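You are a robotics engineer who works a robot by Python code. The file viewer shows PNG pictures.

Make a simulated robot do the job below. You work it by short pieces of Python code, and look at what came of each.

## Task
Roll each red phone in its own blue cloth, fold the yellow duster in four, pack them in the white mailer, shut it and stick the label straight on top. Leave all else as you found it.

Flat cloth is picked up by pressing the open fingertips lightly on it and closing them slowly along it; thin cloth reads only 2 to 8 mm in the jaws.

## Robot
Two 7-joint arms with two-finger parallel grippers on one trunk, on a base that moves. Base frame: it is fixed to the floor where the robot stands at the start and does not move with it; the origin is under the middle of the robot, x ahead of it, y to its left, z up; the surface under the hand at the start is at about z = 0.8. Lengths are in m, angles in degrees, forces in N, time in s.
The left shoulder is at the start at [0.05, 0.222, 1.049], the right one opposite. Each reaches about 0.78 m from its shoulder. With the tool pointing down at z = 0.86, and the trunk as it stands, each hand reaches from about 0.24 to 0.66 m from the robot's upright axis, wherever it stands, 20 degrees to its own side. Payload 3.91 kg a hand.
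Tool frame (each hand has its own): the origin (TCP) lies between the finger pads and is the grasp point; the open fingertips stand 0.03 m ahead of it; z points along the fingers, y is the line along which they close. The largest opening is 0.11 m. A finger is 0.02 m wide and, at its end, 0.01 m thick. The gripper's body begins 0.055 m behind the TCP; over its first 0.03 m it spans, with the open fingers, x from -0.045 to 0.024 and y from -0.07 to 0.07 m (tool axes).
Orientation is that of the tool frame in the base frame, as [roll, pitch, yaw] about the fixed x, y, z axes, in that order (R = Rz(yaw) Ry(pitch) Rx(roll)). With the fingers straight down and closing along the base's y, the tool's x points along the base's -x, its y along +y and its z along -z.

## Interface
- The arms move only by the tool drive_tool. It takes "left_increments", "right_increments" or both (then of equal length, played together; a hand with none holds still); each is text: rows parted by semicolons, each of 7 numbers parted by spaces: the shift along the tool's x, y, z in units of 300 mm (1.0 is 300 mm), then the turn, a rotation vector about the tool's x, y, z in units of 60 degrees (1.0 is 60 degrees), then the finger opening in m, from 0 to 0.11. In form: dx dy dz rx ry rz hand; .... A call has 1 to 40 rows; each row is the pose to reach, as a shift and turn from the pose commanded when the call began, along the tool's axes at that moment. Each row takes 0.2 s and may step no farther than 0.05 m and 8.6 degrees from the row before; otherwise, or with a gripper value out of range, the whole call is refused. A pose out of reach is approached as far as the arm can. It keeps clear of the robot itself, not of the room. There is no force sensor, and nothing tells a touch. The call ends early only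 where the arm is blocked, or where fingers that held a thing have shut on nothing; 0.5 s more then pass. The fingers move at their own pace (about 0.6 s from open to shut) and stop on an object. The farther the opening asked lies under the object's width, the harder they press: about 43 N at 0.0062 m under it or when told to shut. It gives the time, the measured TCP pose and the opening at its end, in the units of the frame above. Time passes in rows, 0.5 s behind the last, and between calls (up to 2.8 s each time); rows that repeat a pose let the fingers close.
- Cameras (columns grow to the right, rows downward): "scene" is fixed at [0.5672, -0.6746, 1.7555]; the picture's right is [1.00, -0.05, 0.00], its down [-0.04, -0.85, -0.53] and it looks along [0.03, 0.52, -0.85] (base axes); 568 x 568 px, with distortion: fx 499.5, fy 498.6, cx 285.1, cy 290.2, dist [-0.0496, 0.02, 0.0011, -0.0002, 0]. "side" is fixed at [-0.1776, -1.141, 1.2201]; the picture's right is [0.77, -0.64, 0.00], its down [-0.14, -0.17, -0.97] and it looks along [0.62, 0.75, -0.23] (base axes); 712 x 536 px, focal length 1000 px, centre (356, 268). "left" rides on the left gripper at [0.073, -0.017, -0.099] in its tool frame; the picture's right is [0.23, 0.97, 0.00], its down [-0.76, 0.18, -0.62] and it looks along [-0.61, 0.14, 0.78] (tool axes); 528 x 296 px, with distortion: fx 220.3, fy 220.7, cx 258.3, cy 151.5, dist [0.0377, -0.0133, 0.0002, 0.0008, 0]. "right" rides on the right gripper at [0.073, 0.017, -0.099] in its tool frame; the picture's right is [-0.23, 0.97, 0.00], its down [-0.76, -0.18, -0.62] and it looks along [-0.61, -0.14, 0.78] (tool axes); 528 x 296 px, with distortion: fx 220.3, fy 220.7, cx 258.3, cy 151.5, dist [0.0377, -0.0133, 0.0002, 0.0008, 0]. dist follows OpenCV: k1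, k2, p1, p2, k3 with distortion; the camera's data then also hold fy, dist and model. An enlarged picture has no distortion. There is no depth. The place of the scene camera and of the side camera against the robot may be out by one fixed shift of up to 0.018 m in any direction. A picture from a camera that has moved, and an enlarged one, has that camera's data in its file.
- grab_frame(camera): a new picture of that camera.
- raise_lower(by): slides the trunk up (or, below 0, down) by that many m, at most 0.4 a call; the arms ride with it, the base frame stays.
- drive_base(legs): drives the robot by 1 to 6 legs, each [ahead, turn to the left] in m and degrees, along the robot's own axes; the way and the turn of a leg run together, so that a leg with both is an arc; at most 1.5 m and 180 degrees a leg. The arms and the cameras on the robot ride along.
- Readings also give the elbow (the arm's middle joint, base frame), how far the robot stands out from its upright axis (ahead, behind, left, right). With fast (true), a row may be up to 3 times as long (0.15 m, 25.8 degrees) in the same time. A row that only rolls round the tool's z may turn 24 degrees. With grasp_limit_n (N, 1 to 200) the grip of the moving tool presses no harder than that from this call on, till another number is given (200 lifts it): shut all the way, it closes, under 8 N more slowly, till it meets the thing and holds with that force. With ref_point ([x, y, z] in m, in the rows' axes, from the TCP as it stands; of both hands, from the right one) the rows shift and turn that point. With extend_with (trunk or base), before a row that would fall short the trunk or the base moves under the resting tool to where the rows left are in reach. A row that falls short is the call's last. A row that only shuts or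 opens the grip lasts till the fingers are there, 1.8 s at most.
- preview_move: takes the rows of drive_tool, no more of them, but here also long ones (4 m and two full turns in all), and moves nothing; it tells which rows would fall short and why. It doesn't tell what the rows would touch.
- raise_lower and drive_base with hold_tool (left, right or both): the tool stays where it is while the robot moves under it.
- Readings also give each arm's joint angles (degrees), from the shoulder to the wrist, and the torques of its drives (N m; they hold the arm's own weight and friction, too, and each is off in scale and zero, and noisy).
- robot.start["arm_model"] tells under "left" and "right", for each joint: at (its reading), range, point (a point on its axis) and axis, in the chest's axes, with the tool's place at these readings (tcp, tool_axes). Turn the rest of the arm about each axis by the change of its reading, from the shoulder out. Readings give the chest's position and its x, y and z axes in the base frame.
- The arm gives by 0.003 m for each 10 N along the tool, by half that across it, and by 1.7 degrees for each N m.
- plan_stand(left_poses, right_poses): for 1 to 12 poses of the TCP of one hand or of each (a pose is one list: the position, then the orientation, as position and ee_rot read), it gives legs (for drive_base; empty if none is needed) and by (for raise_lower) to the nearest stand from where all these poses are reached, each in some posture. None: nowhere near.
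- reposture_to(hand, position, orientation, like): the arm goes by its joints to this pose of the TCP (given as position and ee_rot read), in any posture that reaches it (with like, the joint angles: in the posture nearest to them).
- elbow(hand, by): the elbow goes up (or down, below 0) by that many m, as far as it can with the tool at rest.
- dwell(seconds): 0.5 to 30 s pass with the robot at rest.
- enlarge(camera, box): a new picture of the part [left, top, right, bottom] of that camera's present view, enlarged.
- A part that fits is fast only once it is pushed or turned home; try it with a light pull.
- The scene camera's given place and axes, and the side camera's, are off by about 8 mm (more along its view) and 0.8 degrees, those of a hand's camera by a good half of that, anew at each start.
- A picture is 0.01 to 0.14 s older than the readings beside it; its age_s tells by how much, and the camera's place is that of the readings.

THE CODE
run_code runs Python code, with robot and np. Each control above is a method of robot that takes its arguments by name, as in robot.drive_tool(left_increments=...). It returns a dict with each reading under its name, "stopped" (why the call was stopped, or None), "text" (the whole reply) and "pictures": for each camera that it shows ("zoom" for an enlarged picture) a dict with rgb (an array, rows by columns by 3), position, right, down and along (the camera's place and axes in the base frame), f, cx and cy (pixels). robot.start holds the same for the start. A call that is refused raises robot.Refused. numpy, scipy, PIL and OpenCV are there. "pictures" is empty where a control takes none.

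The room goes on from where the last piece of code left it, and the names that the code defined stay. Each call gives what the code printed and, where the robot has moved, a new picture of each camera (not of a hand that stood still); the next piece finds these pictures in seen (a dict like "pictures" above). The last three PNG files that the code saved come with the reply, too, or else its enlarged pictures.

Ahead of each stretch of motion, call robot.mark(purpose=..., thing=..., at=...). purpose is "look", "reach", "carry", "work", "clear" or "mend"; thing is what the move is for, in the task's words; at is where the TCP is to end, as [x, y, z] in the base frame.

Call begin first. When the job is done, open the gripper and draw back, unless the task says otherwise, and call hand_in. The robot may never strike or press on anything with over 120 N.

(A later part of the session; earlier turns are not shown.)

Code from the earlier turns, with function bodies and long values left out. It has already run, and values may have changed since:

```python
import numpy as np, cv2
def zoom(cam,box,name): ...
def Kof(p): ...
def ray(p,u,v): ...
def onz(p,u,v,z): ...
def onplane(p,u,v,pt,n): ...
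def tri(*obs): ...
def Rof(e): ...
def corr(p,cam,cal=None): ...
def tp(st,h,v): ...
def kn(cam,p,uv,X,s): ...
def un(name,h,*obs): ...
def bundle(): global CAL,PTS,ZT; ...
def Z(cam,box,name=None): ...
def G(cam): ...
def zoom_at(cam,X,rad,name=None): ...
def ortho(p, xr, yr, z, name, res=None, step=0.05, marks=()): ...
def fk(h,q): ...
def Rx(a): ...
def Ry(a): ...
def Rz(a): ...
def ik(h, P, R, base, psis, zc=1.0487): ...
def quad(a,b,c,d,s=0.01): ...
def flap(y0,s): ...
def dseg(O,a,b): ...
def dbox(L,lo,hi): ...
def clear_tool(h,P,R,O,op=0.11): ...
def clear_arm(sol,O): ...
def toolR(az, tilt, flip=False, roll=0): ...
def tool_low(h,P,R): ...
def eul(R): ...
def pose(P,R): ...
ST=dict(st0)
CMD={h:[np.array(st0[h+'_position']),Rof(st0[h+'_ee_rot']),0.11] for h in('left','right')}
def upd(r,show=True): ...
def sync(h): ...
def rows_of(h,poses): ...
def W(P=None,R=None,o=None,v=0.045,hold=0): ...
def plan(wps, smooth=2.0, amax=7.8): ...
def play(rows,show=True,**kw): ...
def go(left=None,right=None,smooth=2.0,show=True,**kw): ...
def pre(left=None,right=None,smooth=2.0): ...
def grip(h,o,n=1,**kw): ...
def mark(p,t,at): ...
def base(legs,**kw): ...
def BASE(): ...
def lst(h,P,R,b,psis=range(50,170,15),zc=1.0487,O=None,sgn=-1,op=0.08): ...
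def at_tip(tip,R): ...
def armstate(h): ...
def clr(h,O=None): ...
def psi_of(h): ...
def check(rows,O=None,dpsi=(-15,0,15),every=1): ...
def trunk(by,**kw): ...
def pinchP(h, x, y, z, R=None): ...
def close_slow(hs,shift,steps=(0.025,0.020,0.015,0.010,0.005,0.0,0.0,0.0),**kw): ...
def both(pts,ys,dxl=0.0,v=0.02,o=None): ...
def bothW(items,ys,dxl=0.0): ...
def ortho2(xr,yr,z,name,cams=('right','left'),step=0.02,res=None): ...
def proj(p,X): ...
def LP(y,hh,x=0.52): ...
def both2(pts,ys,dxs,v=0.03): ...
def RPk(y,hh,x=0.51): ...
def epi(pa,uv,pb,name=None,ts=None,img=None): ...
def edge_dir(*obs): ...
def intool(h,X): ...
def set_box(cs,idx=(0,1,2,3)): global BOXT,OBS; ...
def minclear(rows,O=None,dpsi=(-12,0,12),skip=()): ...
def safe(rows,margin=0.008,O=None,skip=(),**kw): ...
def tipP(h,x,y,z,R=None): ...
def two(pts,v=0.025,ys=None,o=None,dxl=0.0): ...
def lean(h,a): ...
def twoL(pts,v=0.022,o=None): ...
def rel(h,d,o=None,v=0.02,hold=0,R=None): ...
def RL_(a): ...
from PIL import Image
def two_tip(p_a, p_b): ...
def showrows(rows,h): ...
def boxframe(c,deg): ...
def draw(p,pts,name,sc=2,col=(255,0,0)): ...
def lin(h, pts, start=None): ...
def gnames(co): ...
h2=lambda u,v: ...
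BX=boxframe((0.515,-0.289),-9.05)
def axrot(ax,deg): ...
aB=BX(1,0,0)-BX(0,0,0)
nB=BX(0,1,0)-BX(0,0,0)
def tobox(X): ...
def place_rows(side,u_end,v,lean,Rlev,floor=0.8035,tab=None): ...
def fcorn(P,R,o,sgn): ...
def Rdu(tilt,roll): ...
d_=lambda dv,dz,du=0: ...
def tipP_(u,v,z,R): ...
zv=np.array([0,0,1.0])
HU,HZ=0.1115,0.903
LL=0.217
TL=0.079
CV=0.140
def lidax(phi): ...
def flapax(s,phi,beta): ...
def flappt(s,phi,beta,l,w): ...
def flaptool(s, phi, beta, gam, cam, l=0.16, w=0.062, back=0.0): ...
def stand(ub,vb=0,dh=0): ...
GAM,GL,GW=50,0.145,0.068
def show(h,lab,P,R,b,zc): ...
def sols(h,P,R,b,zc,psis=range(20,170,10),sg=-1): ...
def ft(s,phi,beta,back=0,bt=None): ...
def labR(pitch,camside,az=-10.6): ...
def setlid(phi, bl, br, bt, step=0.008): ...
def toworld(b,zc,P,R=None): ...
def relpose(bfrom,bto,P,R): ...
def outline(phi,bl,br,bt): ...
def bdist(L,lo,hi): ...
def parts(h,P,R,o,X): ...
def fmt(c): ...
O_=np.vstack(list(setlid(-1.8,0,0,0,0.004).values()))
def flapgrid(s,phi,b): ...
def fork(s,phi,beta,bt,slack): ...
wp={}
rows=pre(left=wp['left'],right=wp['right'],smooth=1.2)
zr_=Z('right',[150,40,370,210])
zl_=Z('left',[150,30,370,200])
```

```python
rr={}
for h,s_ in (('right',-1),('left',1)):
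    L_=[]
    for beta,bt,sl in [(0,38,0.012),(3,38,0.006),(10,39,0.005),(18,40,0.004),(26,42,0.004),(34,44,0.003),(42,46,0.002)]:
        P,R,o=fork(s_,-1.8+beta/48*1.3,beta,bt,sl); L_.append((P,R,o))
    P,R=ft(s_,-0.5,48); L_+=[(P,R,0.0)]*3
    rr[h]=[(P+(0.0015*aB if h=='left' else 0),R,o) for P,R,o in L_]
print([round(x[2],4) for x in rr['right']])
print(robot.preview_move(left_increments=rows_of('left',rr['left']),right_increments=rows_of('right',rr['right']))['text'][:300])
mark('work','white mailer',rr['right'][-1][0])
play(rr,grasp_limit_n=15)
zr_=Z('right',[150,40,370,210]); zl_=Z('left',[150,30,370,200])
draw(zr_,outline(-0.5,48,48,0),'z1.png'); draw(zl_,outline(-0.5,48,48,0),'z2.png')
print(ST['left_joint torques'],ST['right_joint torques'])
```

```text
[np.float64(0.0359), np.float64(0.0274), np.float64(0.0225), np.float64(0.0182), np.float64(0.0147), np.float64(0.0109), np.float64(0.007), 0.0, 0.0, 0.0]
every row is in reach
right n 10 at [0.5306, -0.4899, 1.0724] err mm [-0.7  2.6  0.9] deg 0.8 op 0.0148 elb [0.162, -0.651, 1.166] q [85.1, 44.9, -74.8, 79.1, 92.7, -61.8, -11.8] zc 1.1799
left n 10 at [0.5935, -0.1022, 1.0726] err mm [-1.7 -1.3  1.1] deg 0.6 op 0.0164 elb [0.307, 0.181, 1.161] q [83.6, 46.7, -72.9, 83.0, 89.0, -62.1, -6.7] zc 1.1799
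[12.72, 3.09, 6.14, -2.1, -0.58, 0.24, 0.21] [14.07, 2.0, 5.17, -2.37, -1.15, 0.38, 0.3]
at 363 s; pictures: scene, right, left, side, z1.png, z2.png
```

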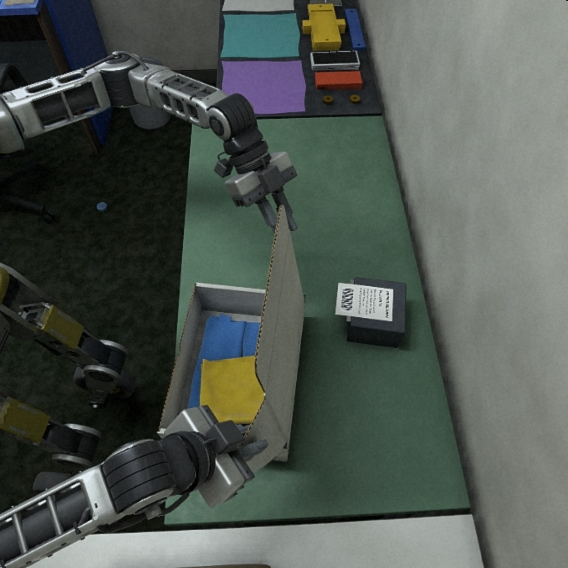

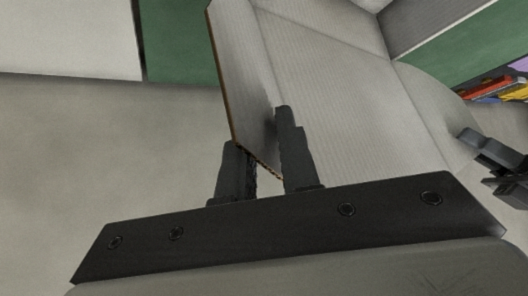

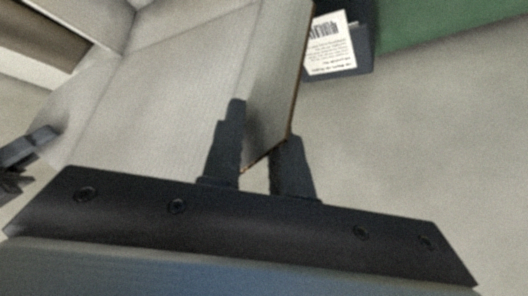

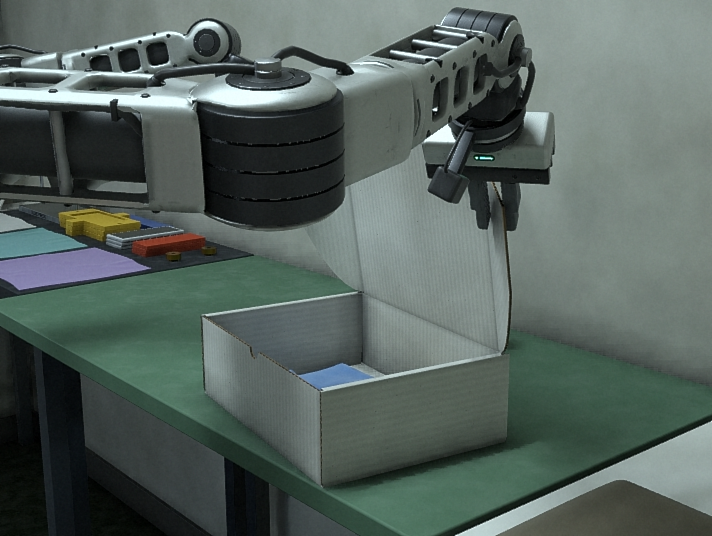

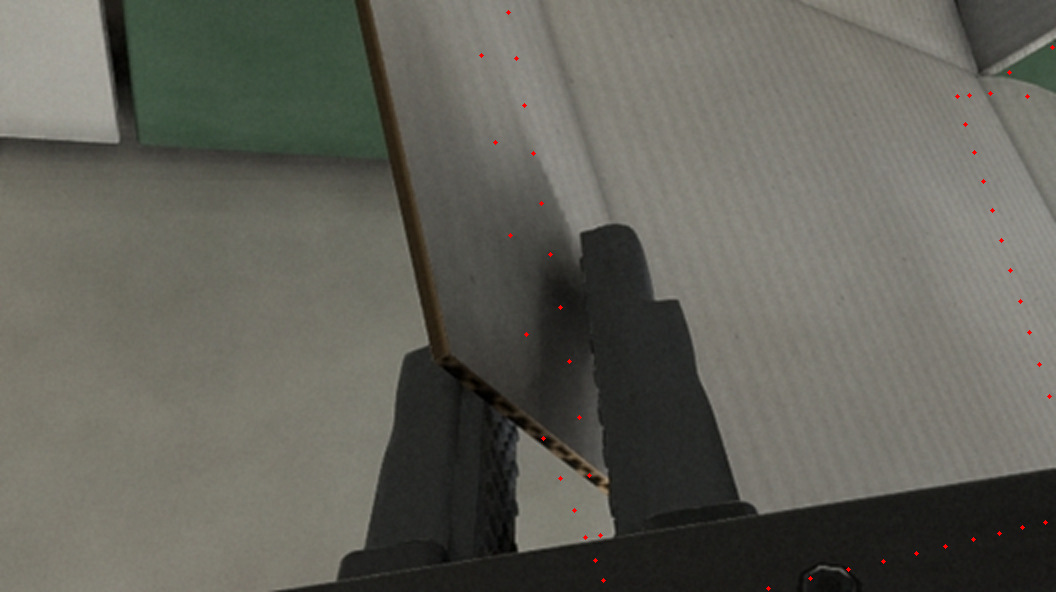

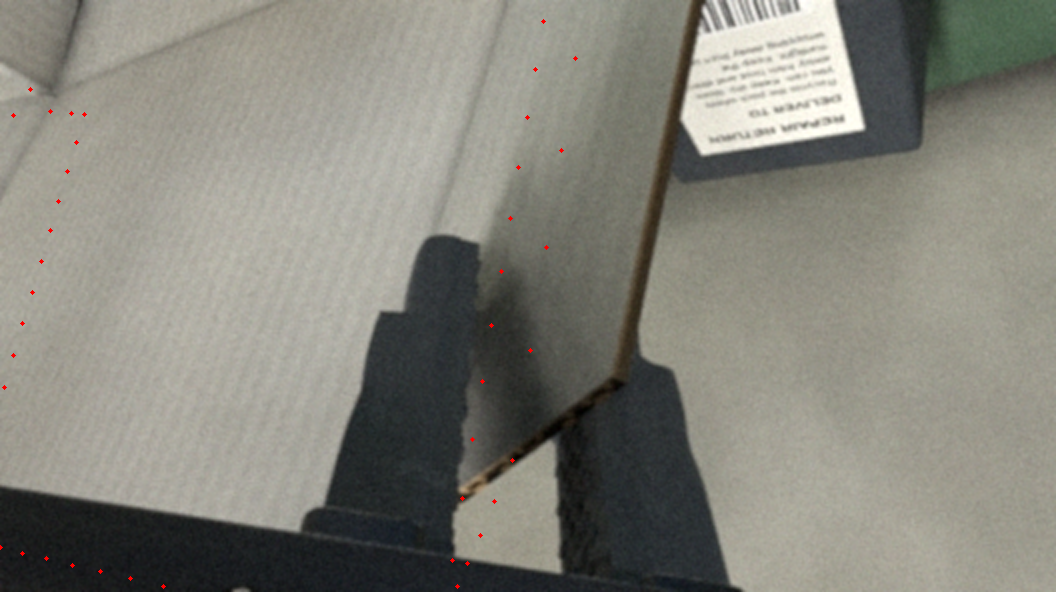

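```python
zd=Z('side',[180,170,580,500],'z1.png'); Image.fromarray(zd['rgb']).resize((1424,1072),Image.LANCZOS).save('z1.png')
zs=Z('scene',[130,180,430,480],'z2.png'); Image.fromarray(zs['rgb']).resize((1136,1136),Image.LANCZOS).save('z2.png')
r=G('right'); l=G('left')
Image.fromarray(np.vstack([r['rgb'],l['rgb']])).resize((1056,1184),Image.LANCZOS).save('z3.png')
```

```text
at 363 s; pictures: z1.png, z2.png, z3.png
```

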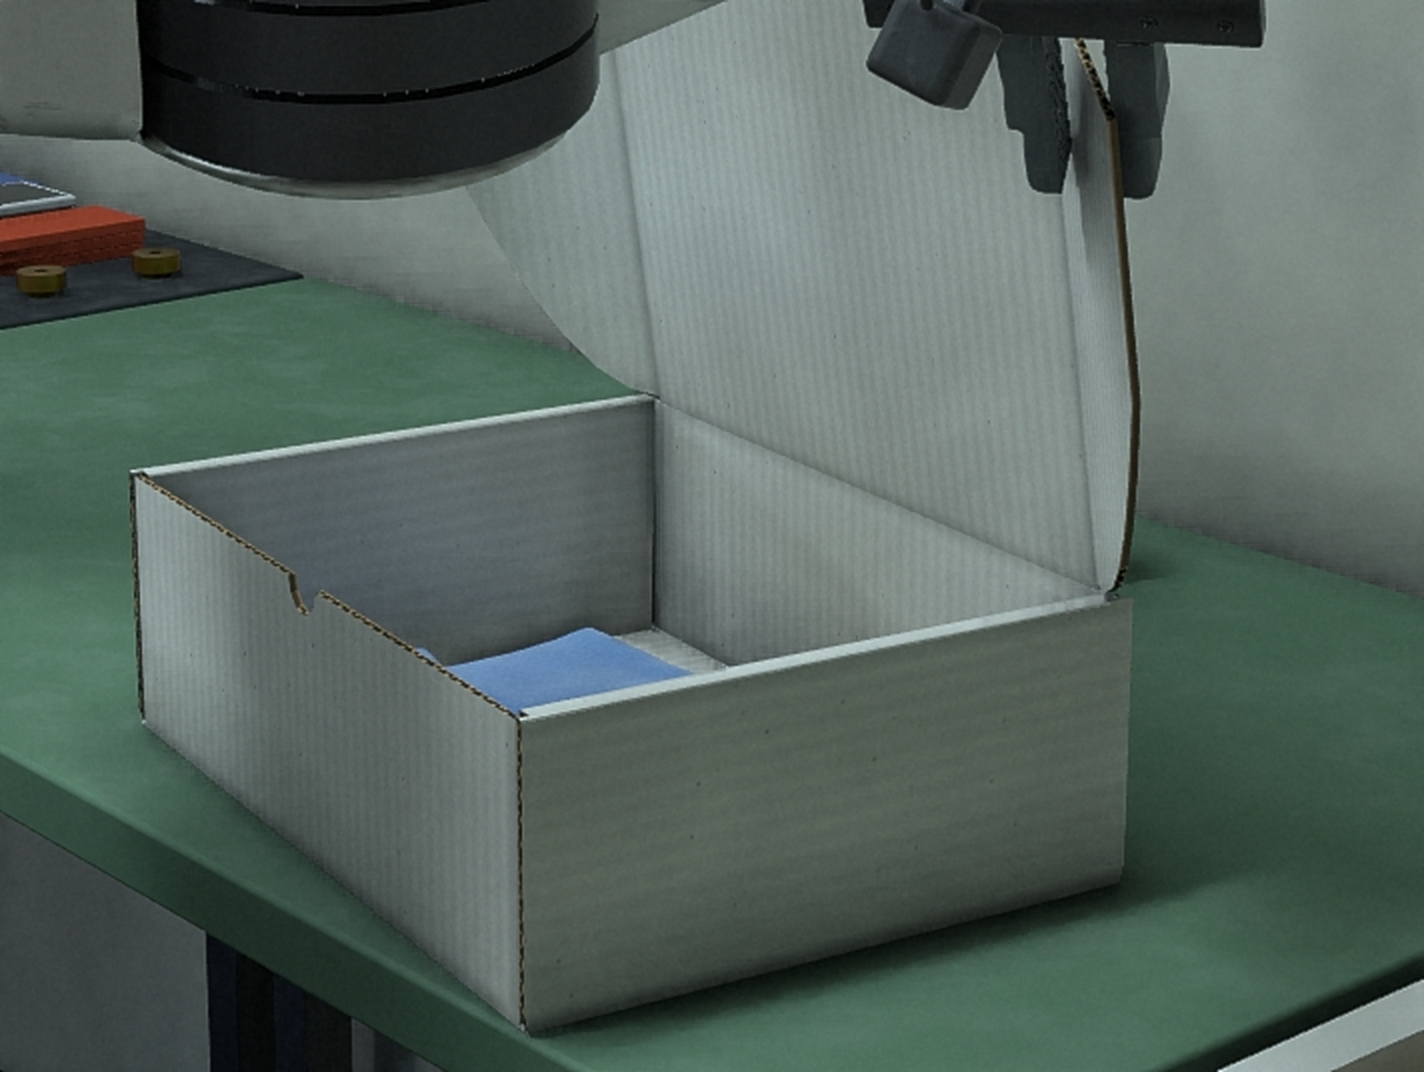

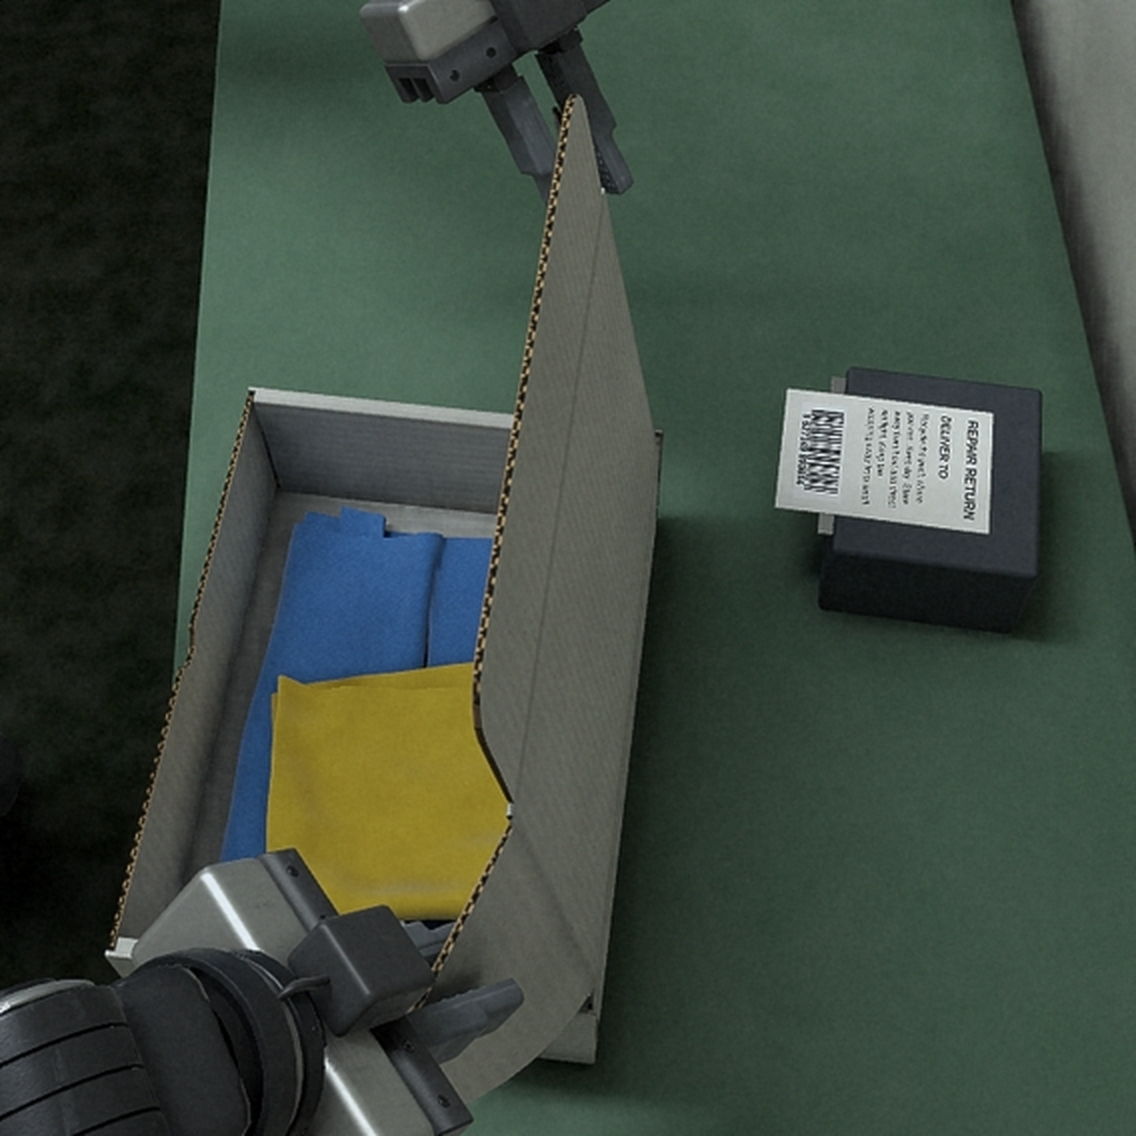

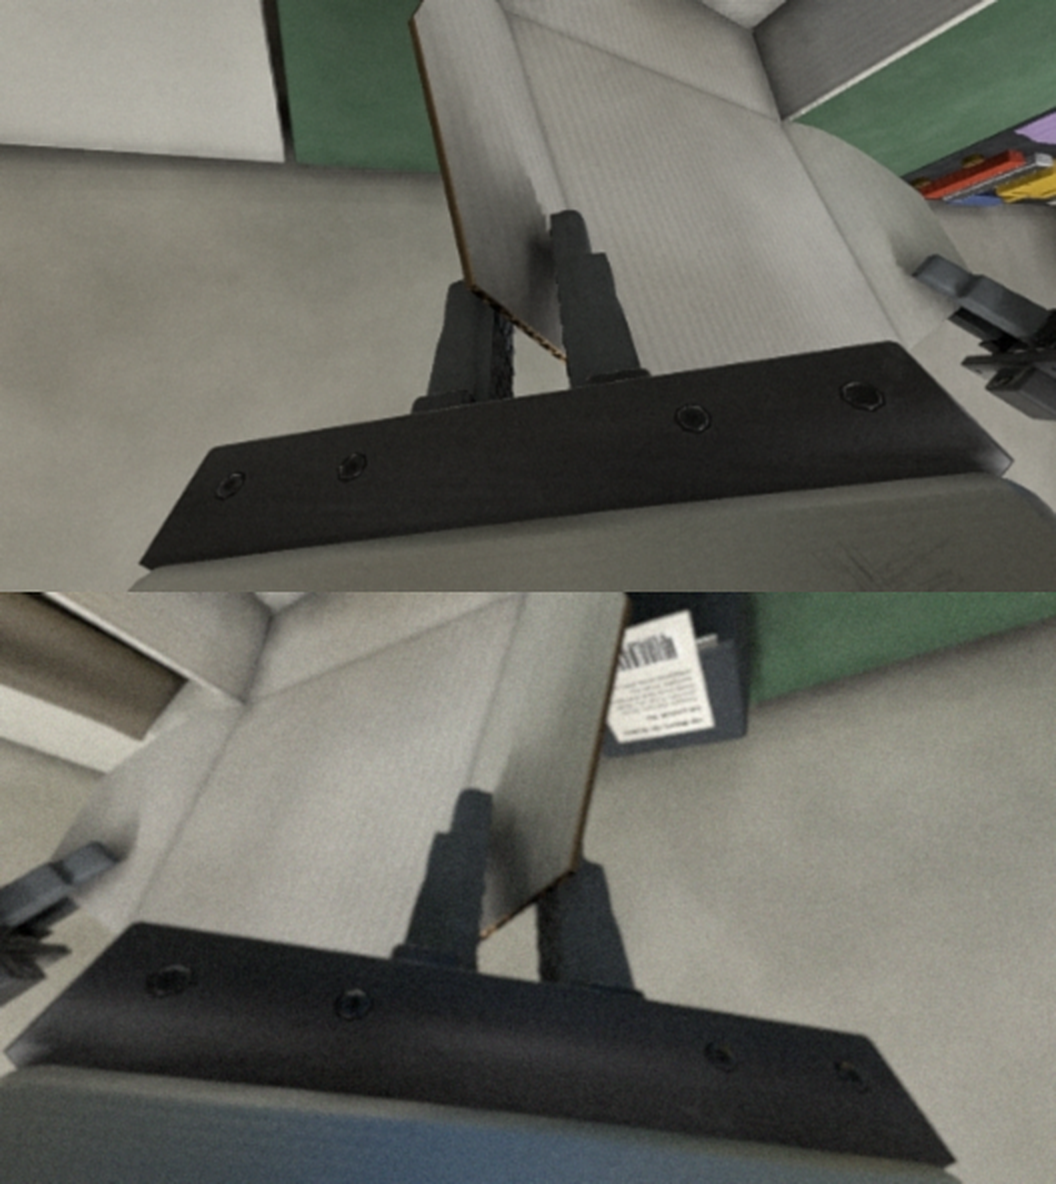

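```python
from scipy.optimize import least_squares
def mpts(x):
    cx,cy,yaw,phi,bl,br,bt=x
    a=np.array([np.cos(np.radians(yaw)),np.sin(np.radians(yaw)),0]); n=np.array([-a[1],a[0],0])
    B=lambda u,v,z: np.array([cx,cy,z])+u*a+v*n
    p=np.radians(phi); el=-np.sin(p)*a+np.cos(p)*zv; en=-np.cos(p)*a-np.sin(p)*zv
    H=B(HU,0,HZ); td=np.cos(np.radians(bt))*el+np.sin(np.radians(bt))*en
    M=dict(FR=B(-0.1112,-0.1535,0.9015),FL=B(-0.1112,0.1535,0.9015),BR=B(0.1112,-0.1535,0.9015),BL=B(0.1112,0.1535,0.9015),hL=H+0.141*n,hR=H-0.141*n,lidL=H+LL*el+0.14*n,lidR=H+LL*el-0.14*n,tuckL=H+LL*el+TL*td+0.12*n,tuckR=H+LL*el+TL*td-0.12*n)
    for s,b,nm in((1,bl,'L'),(-1,br,'R')):
        ef=s*np.cos(np.radians(b))*n+np.sin(np.radians(b))*en
        M['up'+nm]=H+s*CV*n+0.179*el+0.09*ef; M['lo'+nm]=H+s*CV*n+0.093*el+0.089*ef
    return M
def fitbox(obs,x0,wt=None):
    x0=np.array(x0,float)
    def f(x):
        M=mpts(x); out=[]
        for p,nm,uv in obs:
            q=np.array(proj(p,M[nm][None])).reshape(2); dist=np.linalg.norm(M[nm]-np.array(p['position']))
            out+=list((q-np.array(uv))/p['f']*dist*1000)
        return np.array(out+list((x-x0)*np.array([5,5,.02,.005,.005,.005,.005])))
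    s=least_squares(f,x0,x_scale=[.001,.001,1,1,1,1,1]); e=s.fun[:-7].reshape(-1,2)
    print('fit',s.x.round(4),'res mm',{nm+':'+str(i):round(float(np.hypot(*k)),1) for i,((p,nm,uv),k) in enumerate(zip(obs,e))})
    return s.x
obs=[(zd,'FR',h2(520,717)),(zd,'FL',h2(131,470)),(zd,'BR',h2(1133,600)),(zd,'upR',h2(1114,120)),(zd,'loR',h2(1137,402)),
(zs,'FR',h2(106,954)),(zs,'FL',h2(249,387)),(zs,'BL',h2(663,431)),(zs,'lidR',h2(510,806)),(zs,'lidL',h2(603,189)),(zs,'tuckL',h2(571,96)),
(r,'upR',h2(470,285)),(r,'loR',h2(412,20)),(r,'hL',h2(783,121)),(l,'upL',h2(574,872-592)),(l,'loL',h2(627,600-592)),(l,'hR',h2(246,701-592))]
XB=fitbox(obs,[0.505,-0.289,-9,8,25,25,0])
M=mpts(XB)
for h,s_ in (('right','R'),('left','L')):
    P=np.array(ST[h+'_position']); R=Rof(ST[h+'_ee_rot']); print(h,'up',((M['up'+s_]-P)@R).round(4),'lo',((M['lo'+s_]-P)@R).round(4))
```

```text
fit [ 0.5021 -0.2883 -9.3003  8.1196 24.6747 25.4545 -1.2187] res mm {'FR:0': 1.8, 'FL:1': 1.4, 'BR:2': 3.9, 'upR:3': 0.6, 'loR:4': 0.5, 'FR:5': 1.3, 'FL:6': 0.7, 'BL:7': 3.3, 'lidR:8': 0.7, 'lidL:9': 1.4, 'tuckL:10': 2.2, 'upR:11': 1.6, 'loR:12': 0.7, 'hL:13': 3.8, 'upL:14': 1.9, 'loL:15': 0.8, 'hR:16': 6.3}
right up [ 0.0196 -0.011  -0.0196] lo [ 0.0666 -0.02    0.0518]
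left up [ 0.0168  0.0098 -0.0172] lo [0.0637 0.0184 0.0544]
at 363 s; pictures: none, as the robot has not moved
```

```python
def setframe(cx,cy,yaw):
    global BX,aB,nB
    BX=boxframe((cx,cy),yaw); aB=BX(1,0,0)-BX(0,0,0); nB=BX(0,1,0)-BX(0,0,0)
setframe(0.5015,-0.2883,-9.3)
GP={}
for h,s_,b_ in (('right',-1,XB[5]),('left',1,XB[4])):
    P=np.array(ST[h+'_position']); R=Rof(ST[h+'_ee_rot']); X=P+0.007*R[:,2]
    el,ef,fn=flapax(s_,XB[3],b_); dX=X-BX(HU,s_*CV,HZ); GP[h]=(dX@el,dX@ef); print(h,np.round([dX@el,dX@ef,dX@fn],4))
def fg(h,phi,beta,bt=None,pt=None,back=0.0):
    s=1 if h=='left' else -1; bt=beta if bt is None else bt; pt=phi if pt is None else pt
    _,R=flaptool(s,pt,bt,GAM,-1)
    return flappt(s,phi,beta,*GP[h])-(0.007+back)*R[:,2],R
rr={}
for h in ('right','left'):
    rr[h]=[(*fg(h,8.1-3.1*t,25+25*t,48+2*t,-0.5+5.5*t),0.0) for t in (0.15,0.35,0.55,0.75,0.9,1,1)]
    print(h,(tobox(CMD[h][0])).round(4),[tobox(x[0]).round(4).tolist() for x in rr[h]])
print(robot.preview_move(left_increments=rows_of('left',rr['left']),right_increments=rows_of('right',rr['right']))['text'][:300])
```

```text
right [ 0.169   0.0562 -0.0009]
left [ 0.1693  0.0603 -0.0015]
right [ 0.0624 -0.1967  1.0715] [[0.0589, -0.1923, 1.0723], [0.0564, -0.1897, 1.0722], [0.0541, -0.1868, 1.0723], [0.0521, -0.1835, 1.0724], [0.0508, -0.1809, 1.0725], [0.05, -0.179, 1.0727], [0.05, -0.179, 1.0727]]
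left [0.0622 0.2001 1.0715] [[0.0568, 0.1959, 1.0723], [0.054, 0.1931, 1.0722], [0.0515, 0.19, 1.0722], [0.0492, 0.1865, 1.0724], [0.0477, 0.1837, 1.0725], [0.0468, 0.1817, 1.0727], [0.0468, 0.1817, 1.0727]]
every row is in reach
at 363 s; pictures: scene, side
```

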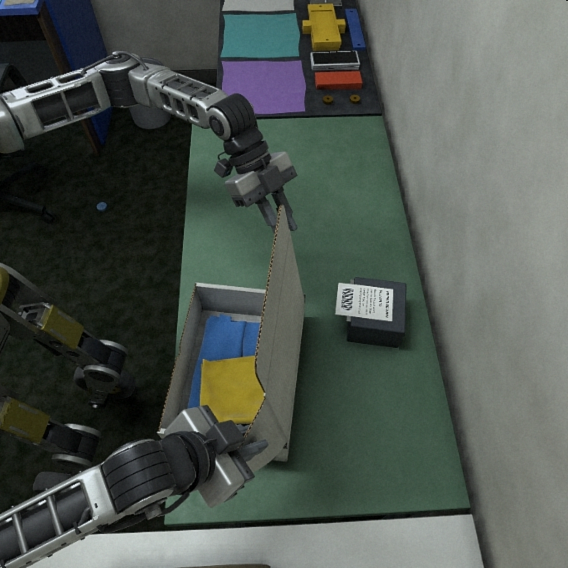

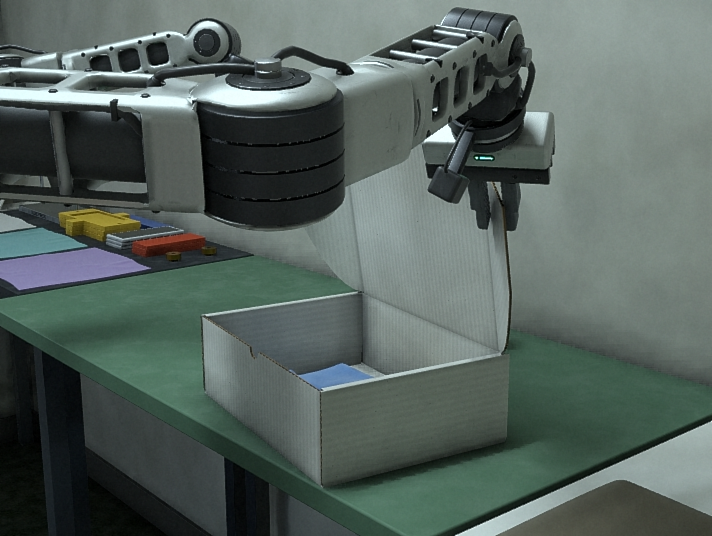

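```python
mark('work','white mailer',rr['right'][-1][0])
play(rr,grasp_limit_n=25)
zr_=Z('right',[150,40,370,210]); zl_=Z('left',[150,30,370,200])
draw(zr_,outline(5,50,50,0),'z1.png'); draw(zl_,outline(5,50,50,0),'z2.png')
draw(Z('scene',[130,180,430,480]),outline(5,50,50,0),'z3.png')
print(ST['left_joint torques'],ST['right_joint torques'])
```

```text
right n 7 at [0.5219, -0.475, 1.0719] err mm [ 0.  -2.  -0.8] deg 1.4 op 0.0024 elb [0.151, -0.659, 1.163] q [85.0, 47.6, -76.3, 89.2, 82.8, -57.2, -0.5] zc 1.1774
left n 7 at [0.5776, -0.1139, 1.0717] err mm [ 0.6  2.7 -1. ] deg 1.2 op 0.0024 elb [0.299, 0.193, 1.164] q [85.1, 49.5, -76.8, 92.9, 80.5, -57.1, 4.3] zc 1.1774
[14.1, -1.3, 8.03, 1.27, 0.87, 1.77, 0.26] [14.44, -2.98, 7.74, 0.01, 0.49, 2.03, 0.35]
at 365 s; pictures: scene, right, left, side, z1.png, z2.png, z3.png
```

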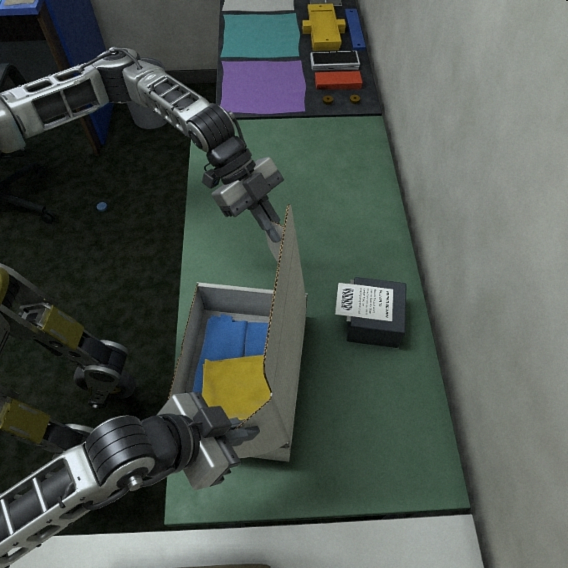

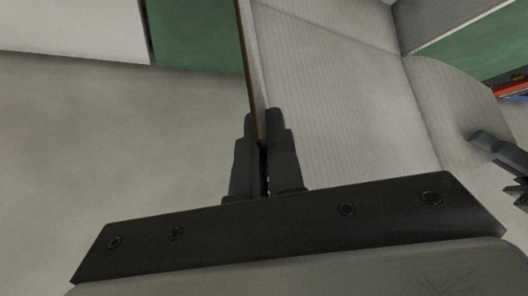

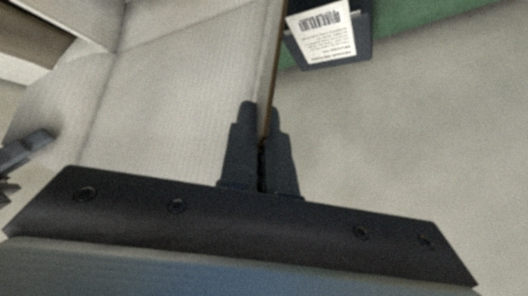

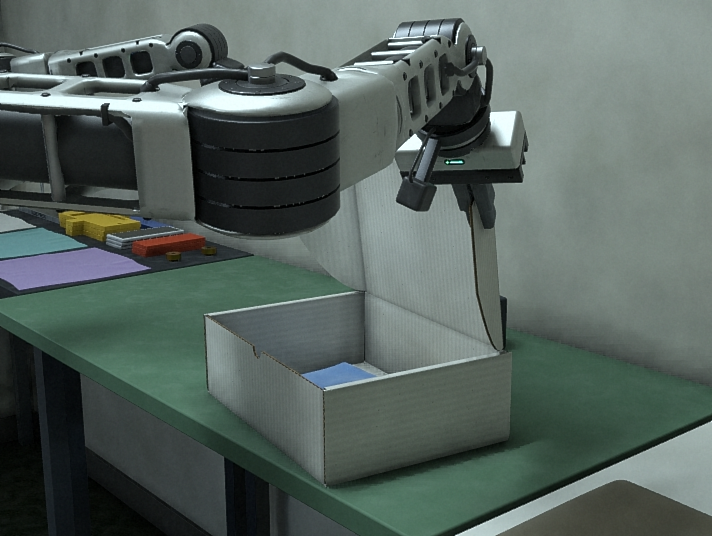

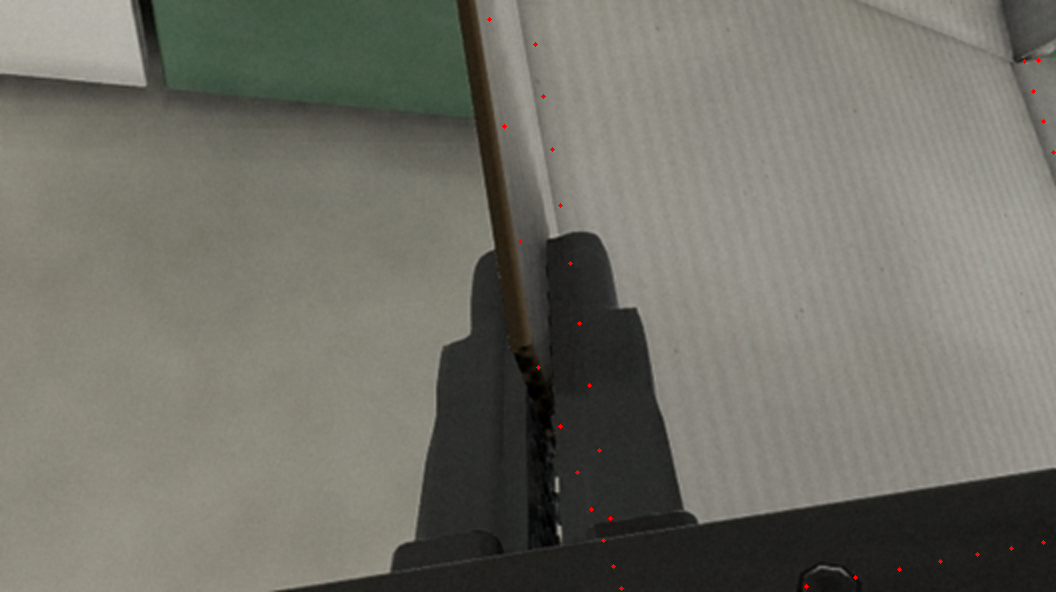

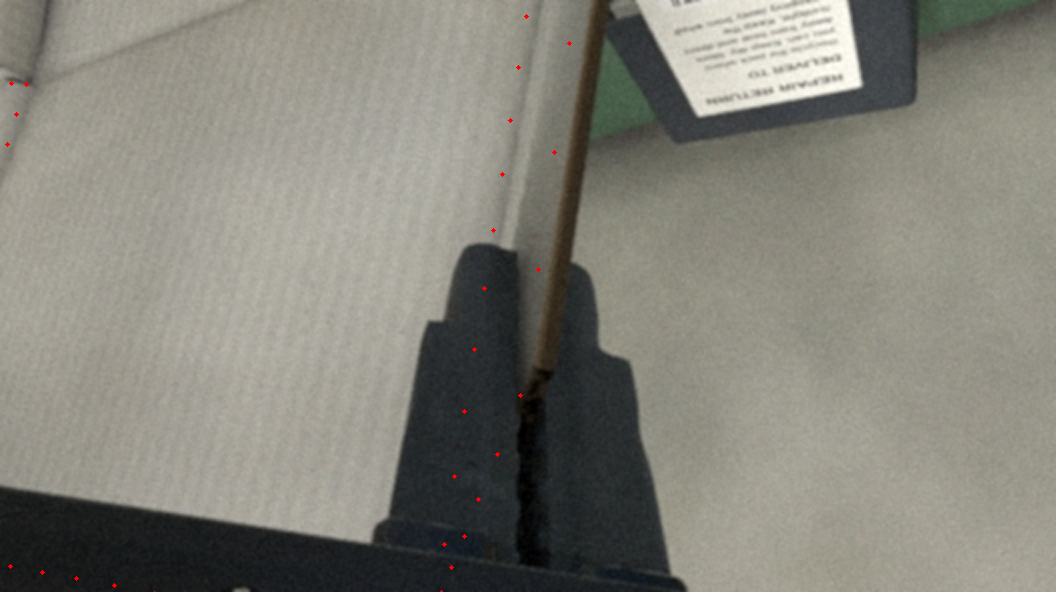

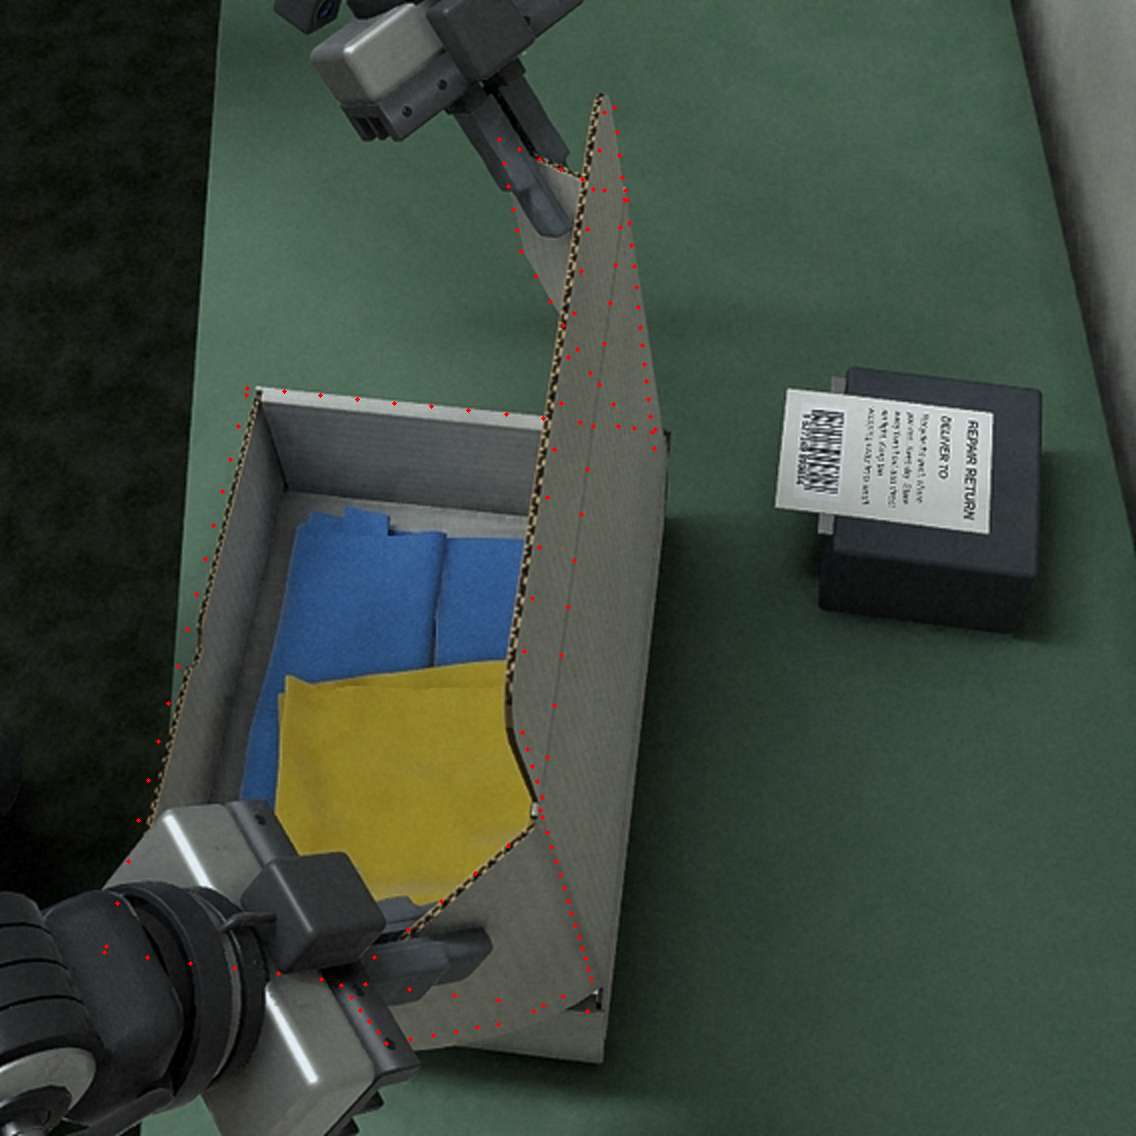

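```python
setframe(0.5052,-0.2889,-9.3)
def flapT(s,phi,beta):
    el,ef,fn=flapax(s,phi,beta); return BX(HU,s*CV,HZ),np.column_stack([el,ef,np.cross(el,ef)])
REL={}
PH0=6.1
for h,s_ in (('right',-1),('left',1)):
    P=np.array(ST[h+'_position']); R=Rof(ST[h+'_ee_rot']); el,en=lidax(PH0)
    y=R[:,1]*np.sign(R[:,1]@flapax(s_,PH0,48)[2]); b_=np.degrees(np.arctan2(-s_*(y@nB),y@en))
    O,F=flapT(s_,PH0,b_); p=(P-O)@F; Rr=F.T@R
    print(h,'beta',round(b_,1),'tcp in flap',p.round(4),'y',Rr[:,1].round(3),'z',Rr[:,2].round(3))
    REL[h]=[p,Rr,b_]
```

```text
right beta 50.2 tcp in flap [0.1748 0.062  0.0017] y [-0.  0. -1.] z [-0.788 -0.616  0.   ]
left beta 50.3 tcp in flap [ 0.175   0.0668 -0.0022] y [-0.003 -0.    -1.   ] z [-0.787 -0.617  0.002]
at 365 s; pictures: none, as the robot has not moved
```

```python
def rig(h,phi,beta,k=1.0,back=0.0):
    s=1 if h=='left' else -1; p,Rr,b_=REL[h]; O,F=flapT(s,phi,beta)
    p=p.copy(); p[2]*=1-0.75*k
    R=F@Rr
    return O+F@p-back*R[:,2],R
seq=[(6.3,55,0.1),(6.6,61,0.25),(7,68,0.4),(7.6,75,0.6),(8.5,82,0.8),(10,88,0.95),(13,91.5,1),(17.5,92.5,1),(22,92.5,1),(26,92.5,1),(28,92.5,1)]
rr={h:[(*rig(h,a,b,k),0.0) for a,b,k in seq] for h in('right','left')}
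print(robot.preview_move(left_increments=rows_of('left',rr['left']),right_increments=rows_of('right',rr['right']))['text'][:300])
for h in rr:
    for (a,b,k),(P,R,o) in list(zip(seq,rr[h]))[::5]:
        m=setlid(a,b,b,0); X=np.vstack([m[k_] for k_ in('walls','lid','tuck')]); print(h,a,b,fmt(parts(h,P,R,0.003,X)))
```

```text
every row is in reach
right 6.3 55 f+ 36 f- 36 body 77 side 53 cam 173 wrist 100
right 10 88 f+ 36 f- 36 body 76 side 50 cam 150 wrist 97
right 28 92.5 f+ 35 f- 36 body 72 side 49 cam 83 wrist 97
left 6.3 55 f+ 41 f- 41 body 82 side 58 cam 177 wrist 105
left 10 88 f+ 41 f- 41 body 81 side 55 cam 149 wrist 102
left 28 92.5 f+ 41 f- 40 body 77 side 54 cam 83 wrist 102
at 365 s; pictures: scene, side
```

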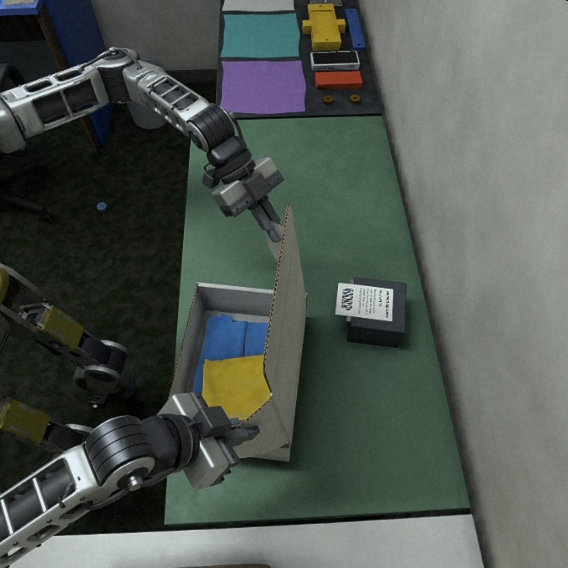

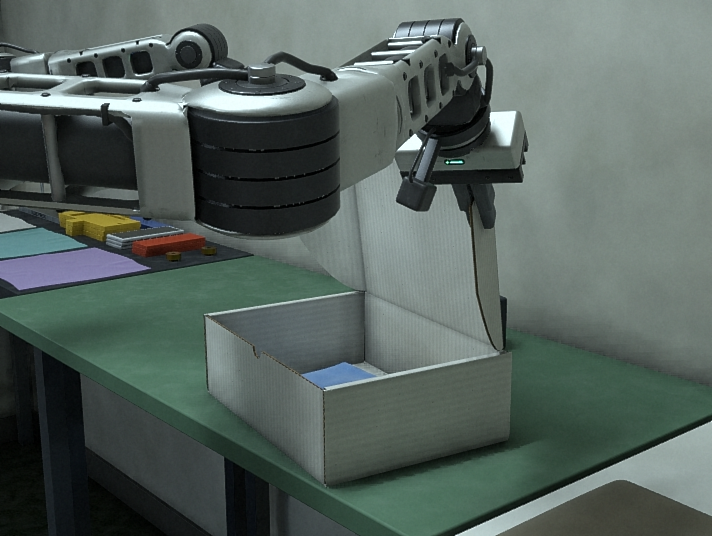

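```python
mark('work','white mailer',rr['right'][-1][0])
play(rr,grasp_limit_n=30)
r=G('right'); l=G('left')
draw(r,outline(28,91,91,0),'z1.png'); draw(l,outline(28,91,91,0),'z2.png')
draw(Z('side',[180,170,580,500]),outline(28,91,91,0),'z3.png')
print(ST['left_joint torques'],ST['right_joint torques'])
```

```text
right n 11 at [0.4584, -0.4214, 1.029] err mm [ 0.4 -0.7  0.7] deg 0.4 op 0.0024 elb [0.16, -0.646, 1.121] q [74.9, 43.9, -88.6, 121.5, 9.9, -78.8, 88.8] zc 1.1804
left n 11 at [0.4983, -0.1465, 1.0266] err mm [0.1 1.8 0.4] deg 0.6 op 0.0024 elb [0.31, 0.163, 1.114] q [73.2, 42.5, -87.7, 122.9, 8.7, -83.5, 89.8] zc 1.1804
[11.08, -0.9, 5.93, 2.79, -0.7, 0.93, 0.01] [11.36, -2.53, 5.96, 0.65, -1.1, 1.08, 0.14]
at 367 s; pictures: scene, right, left, side, z1.png, z2.png, z3.png
```

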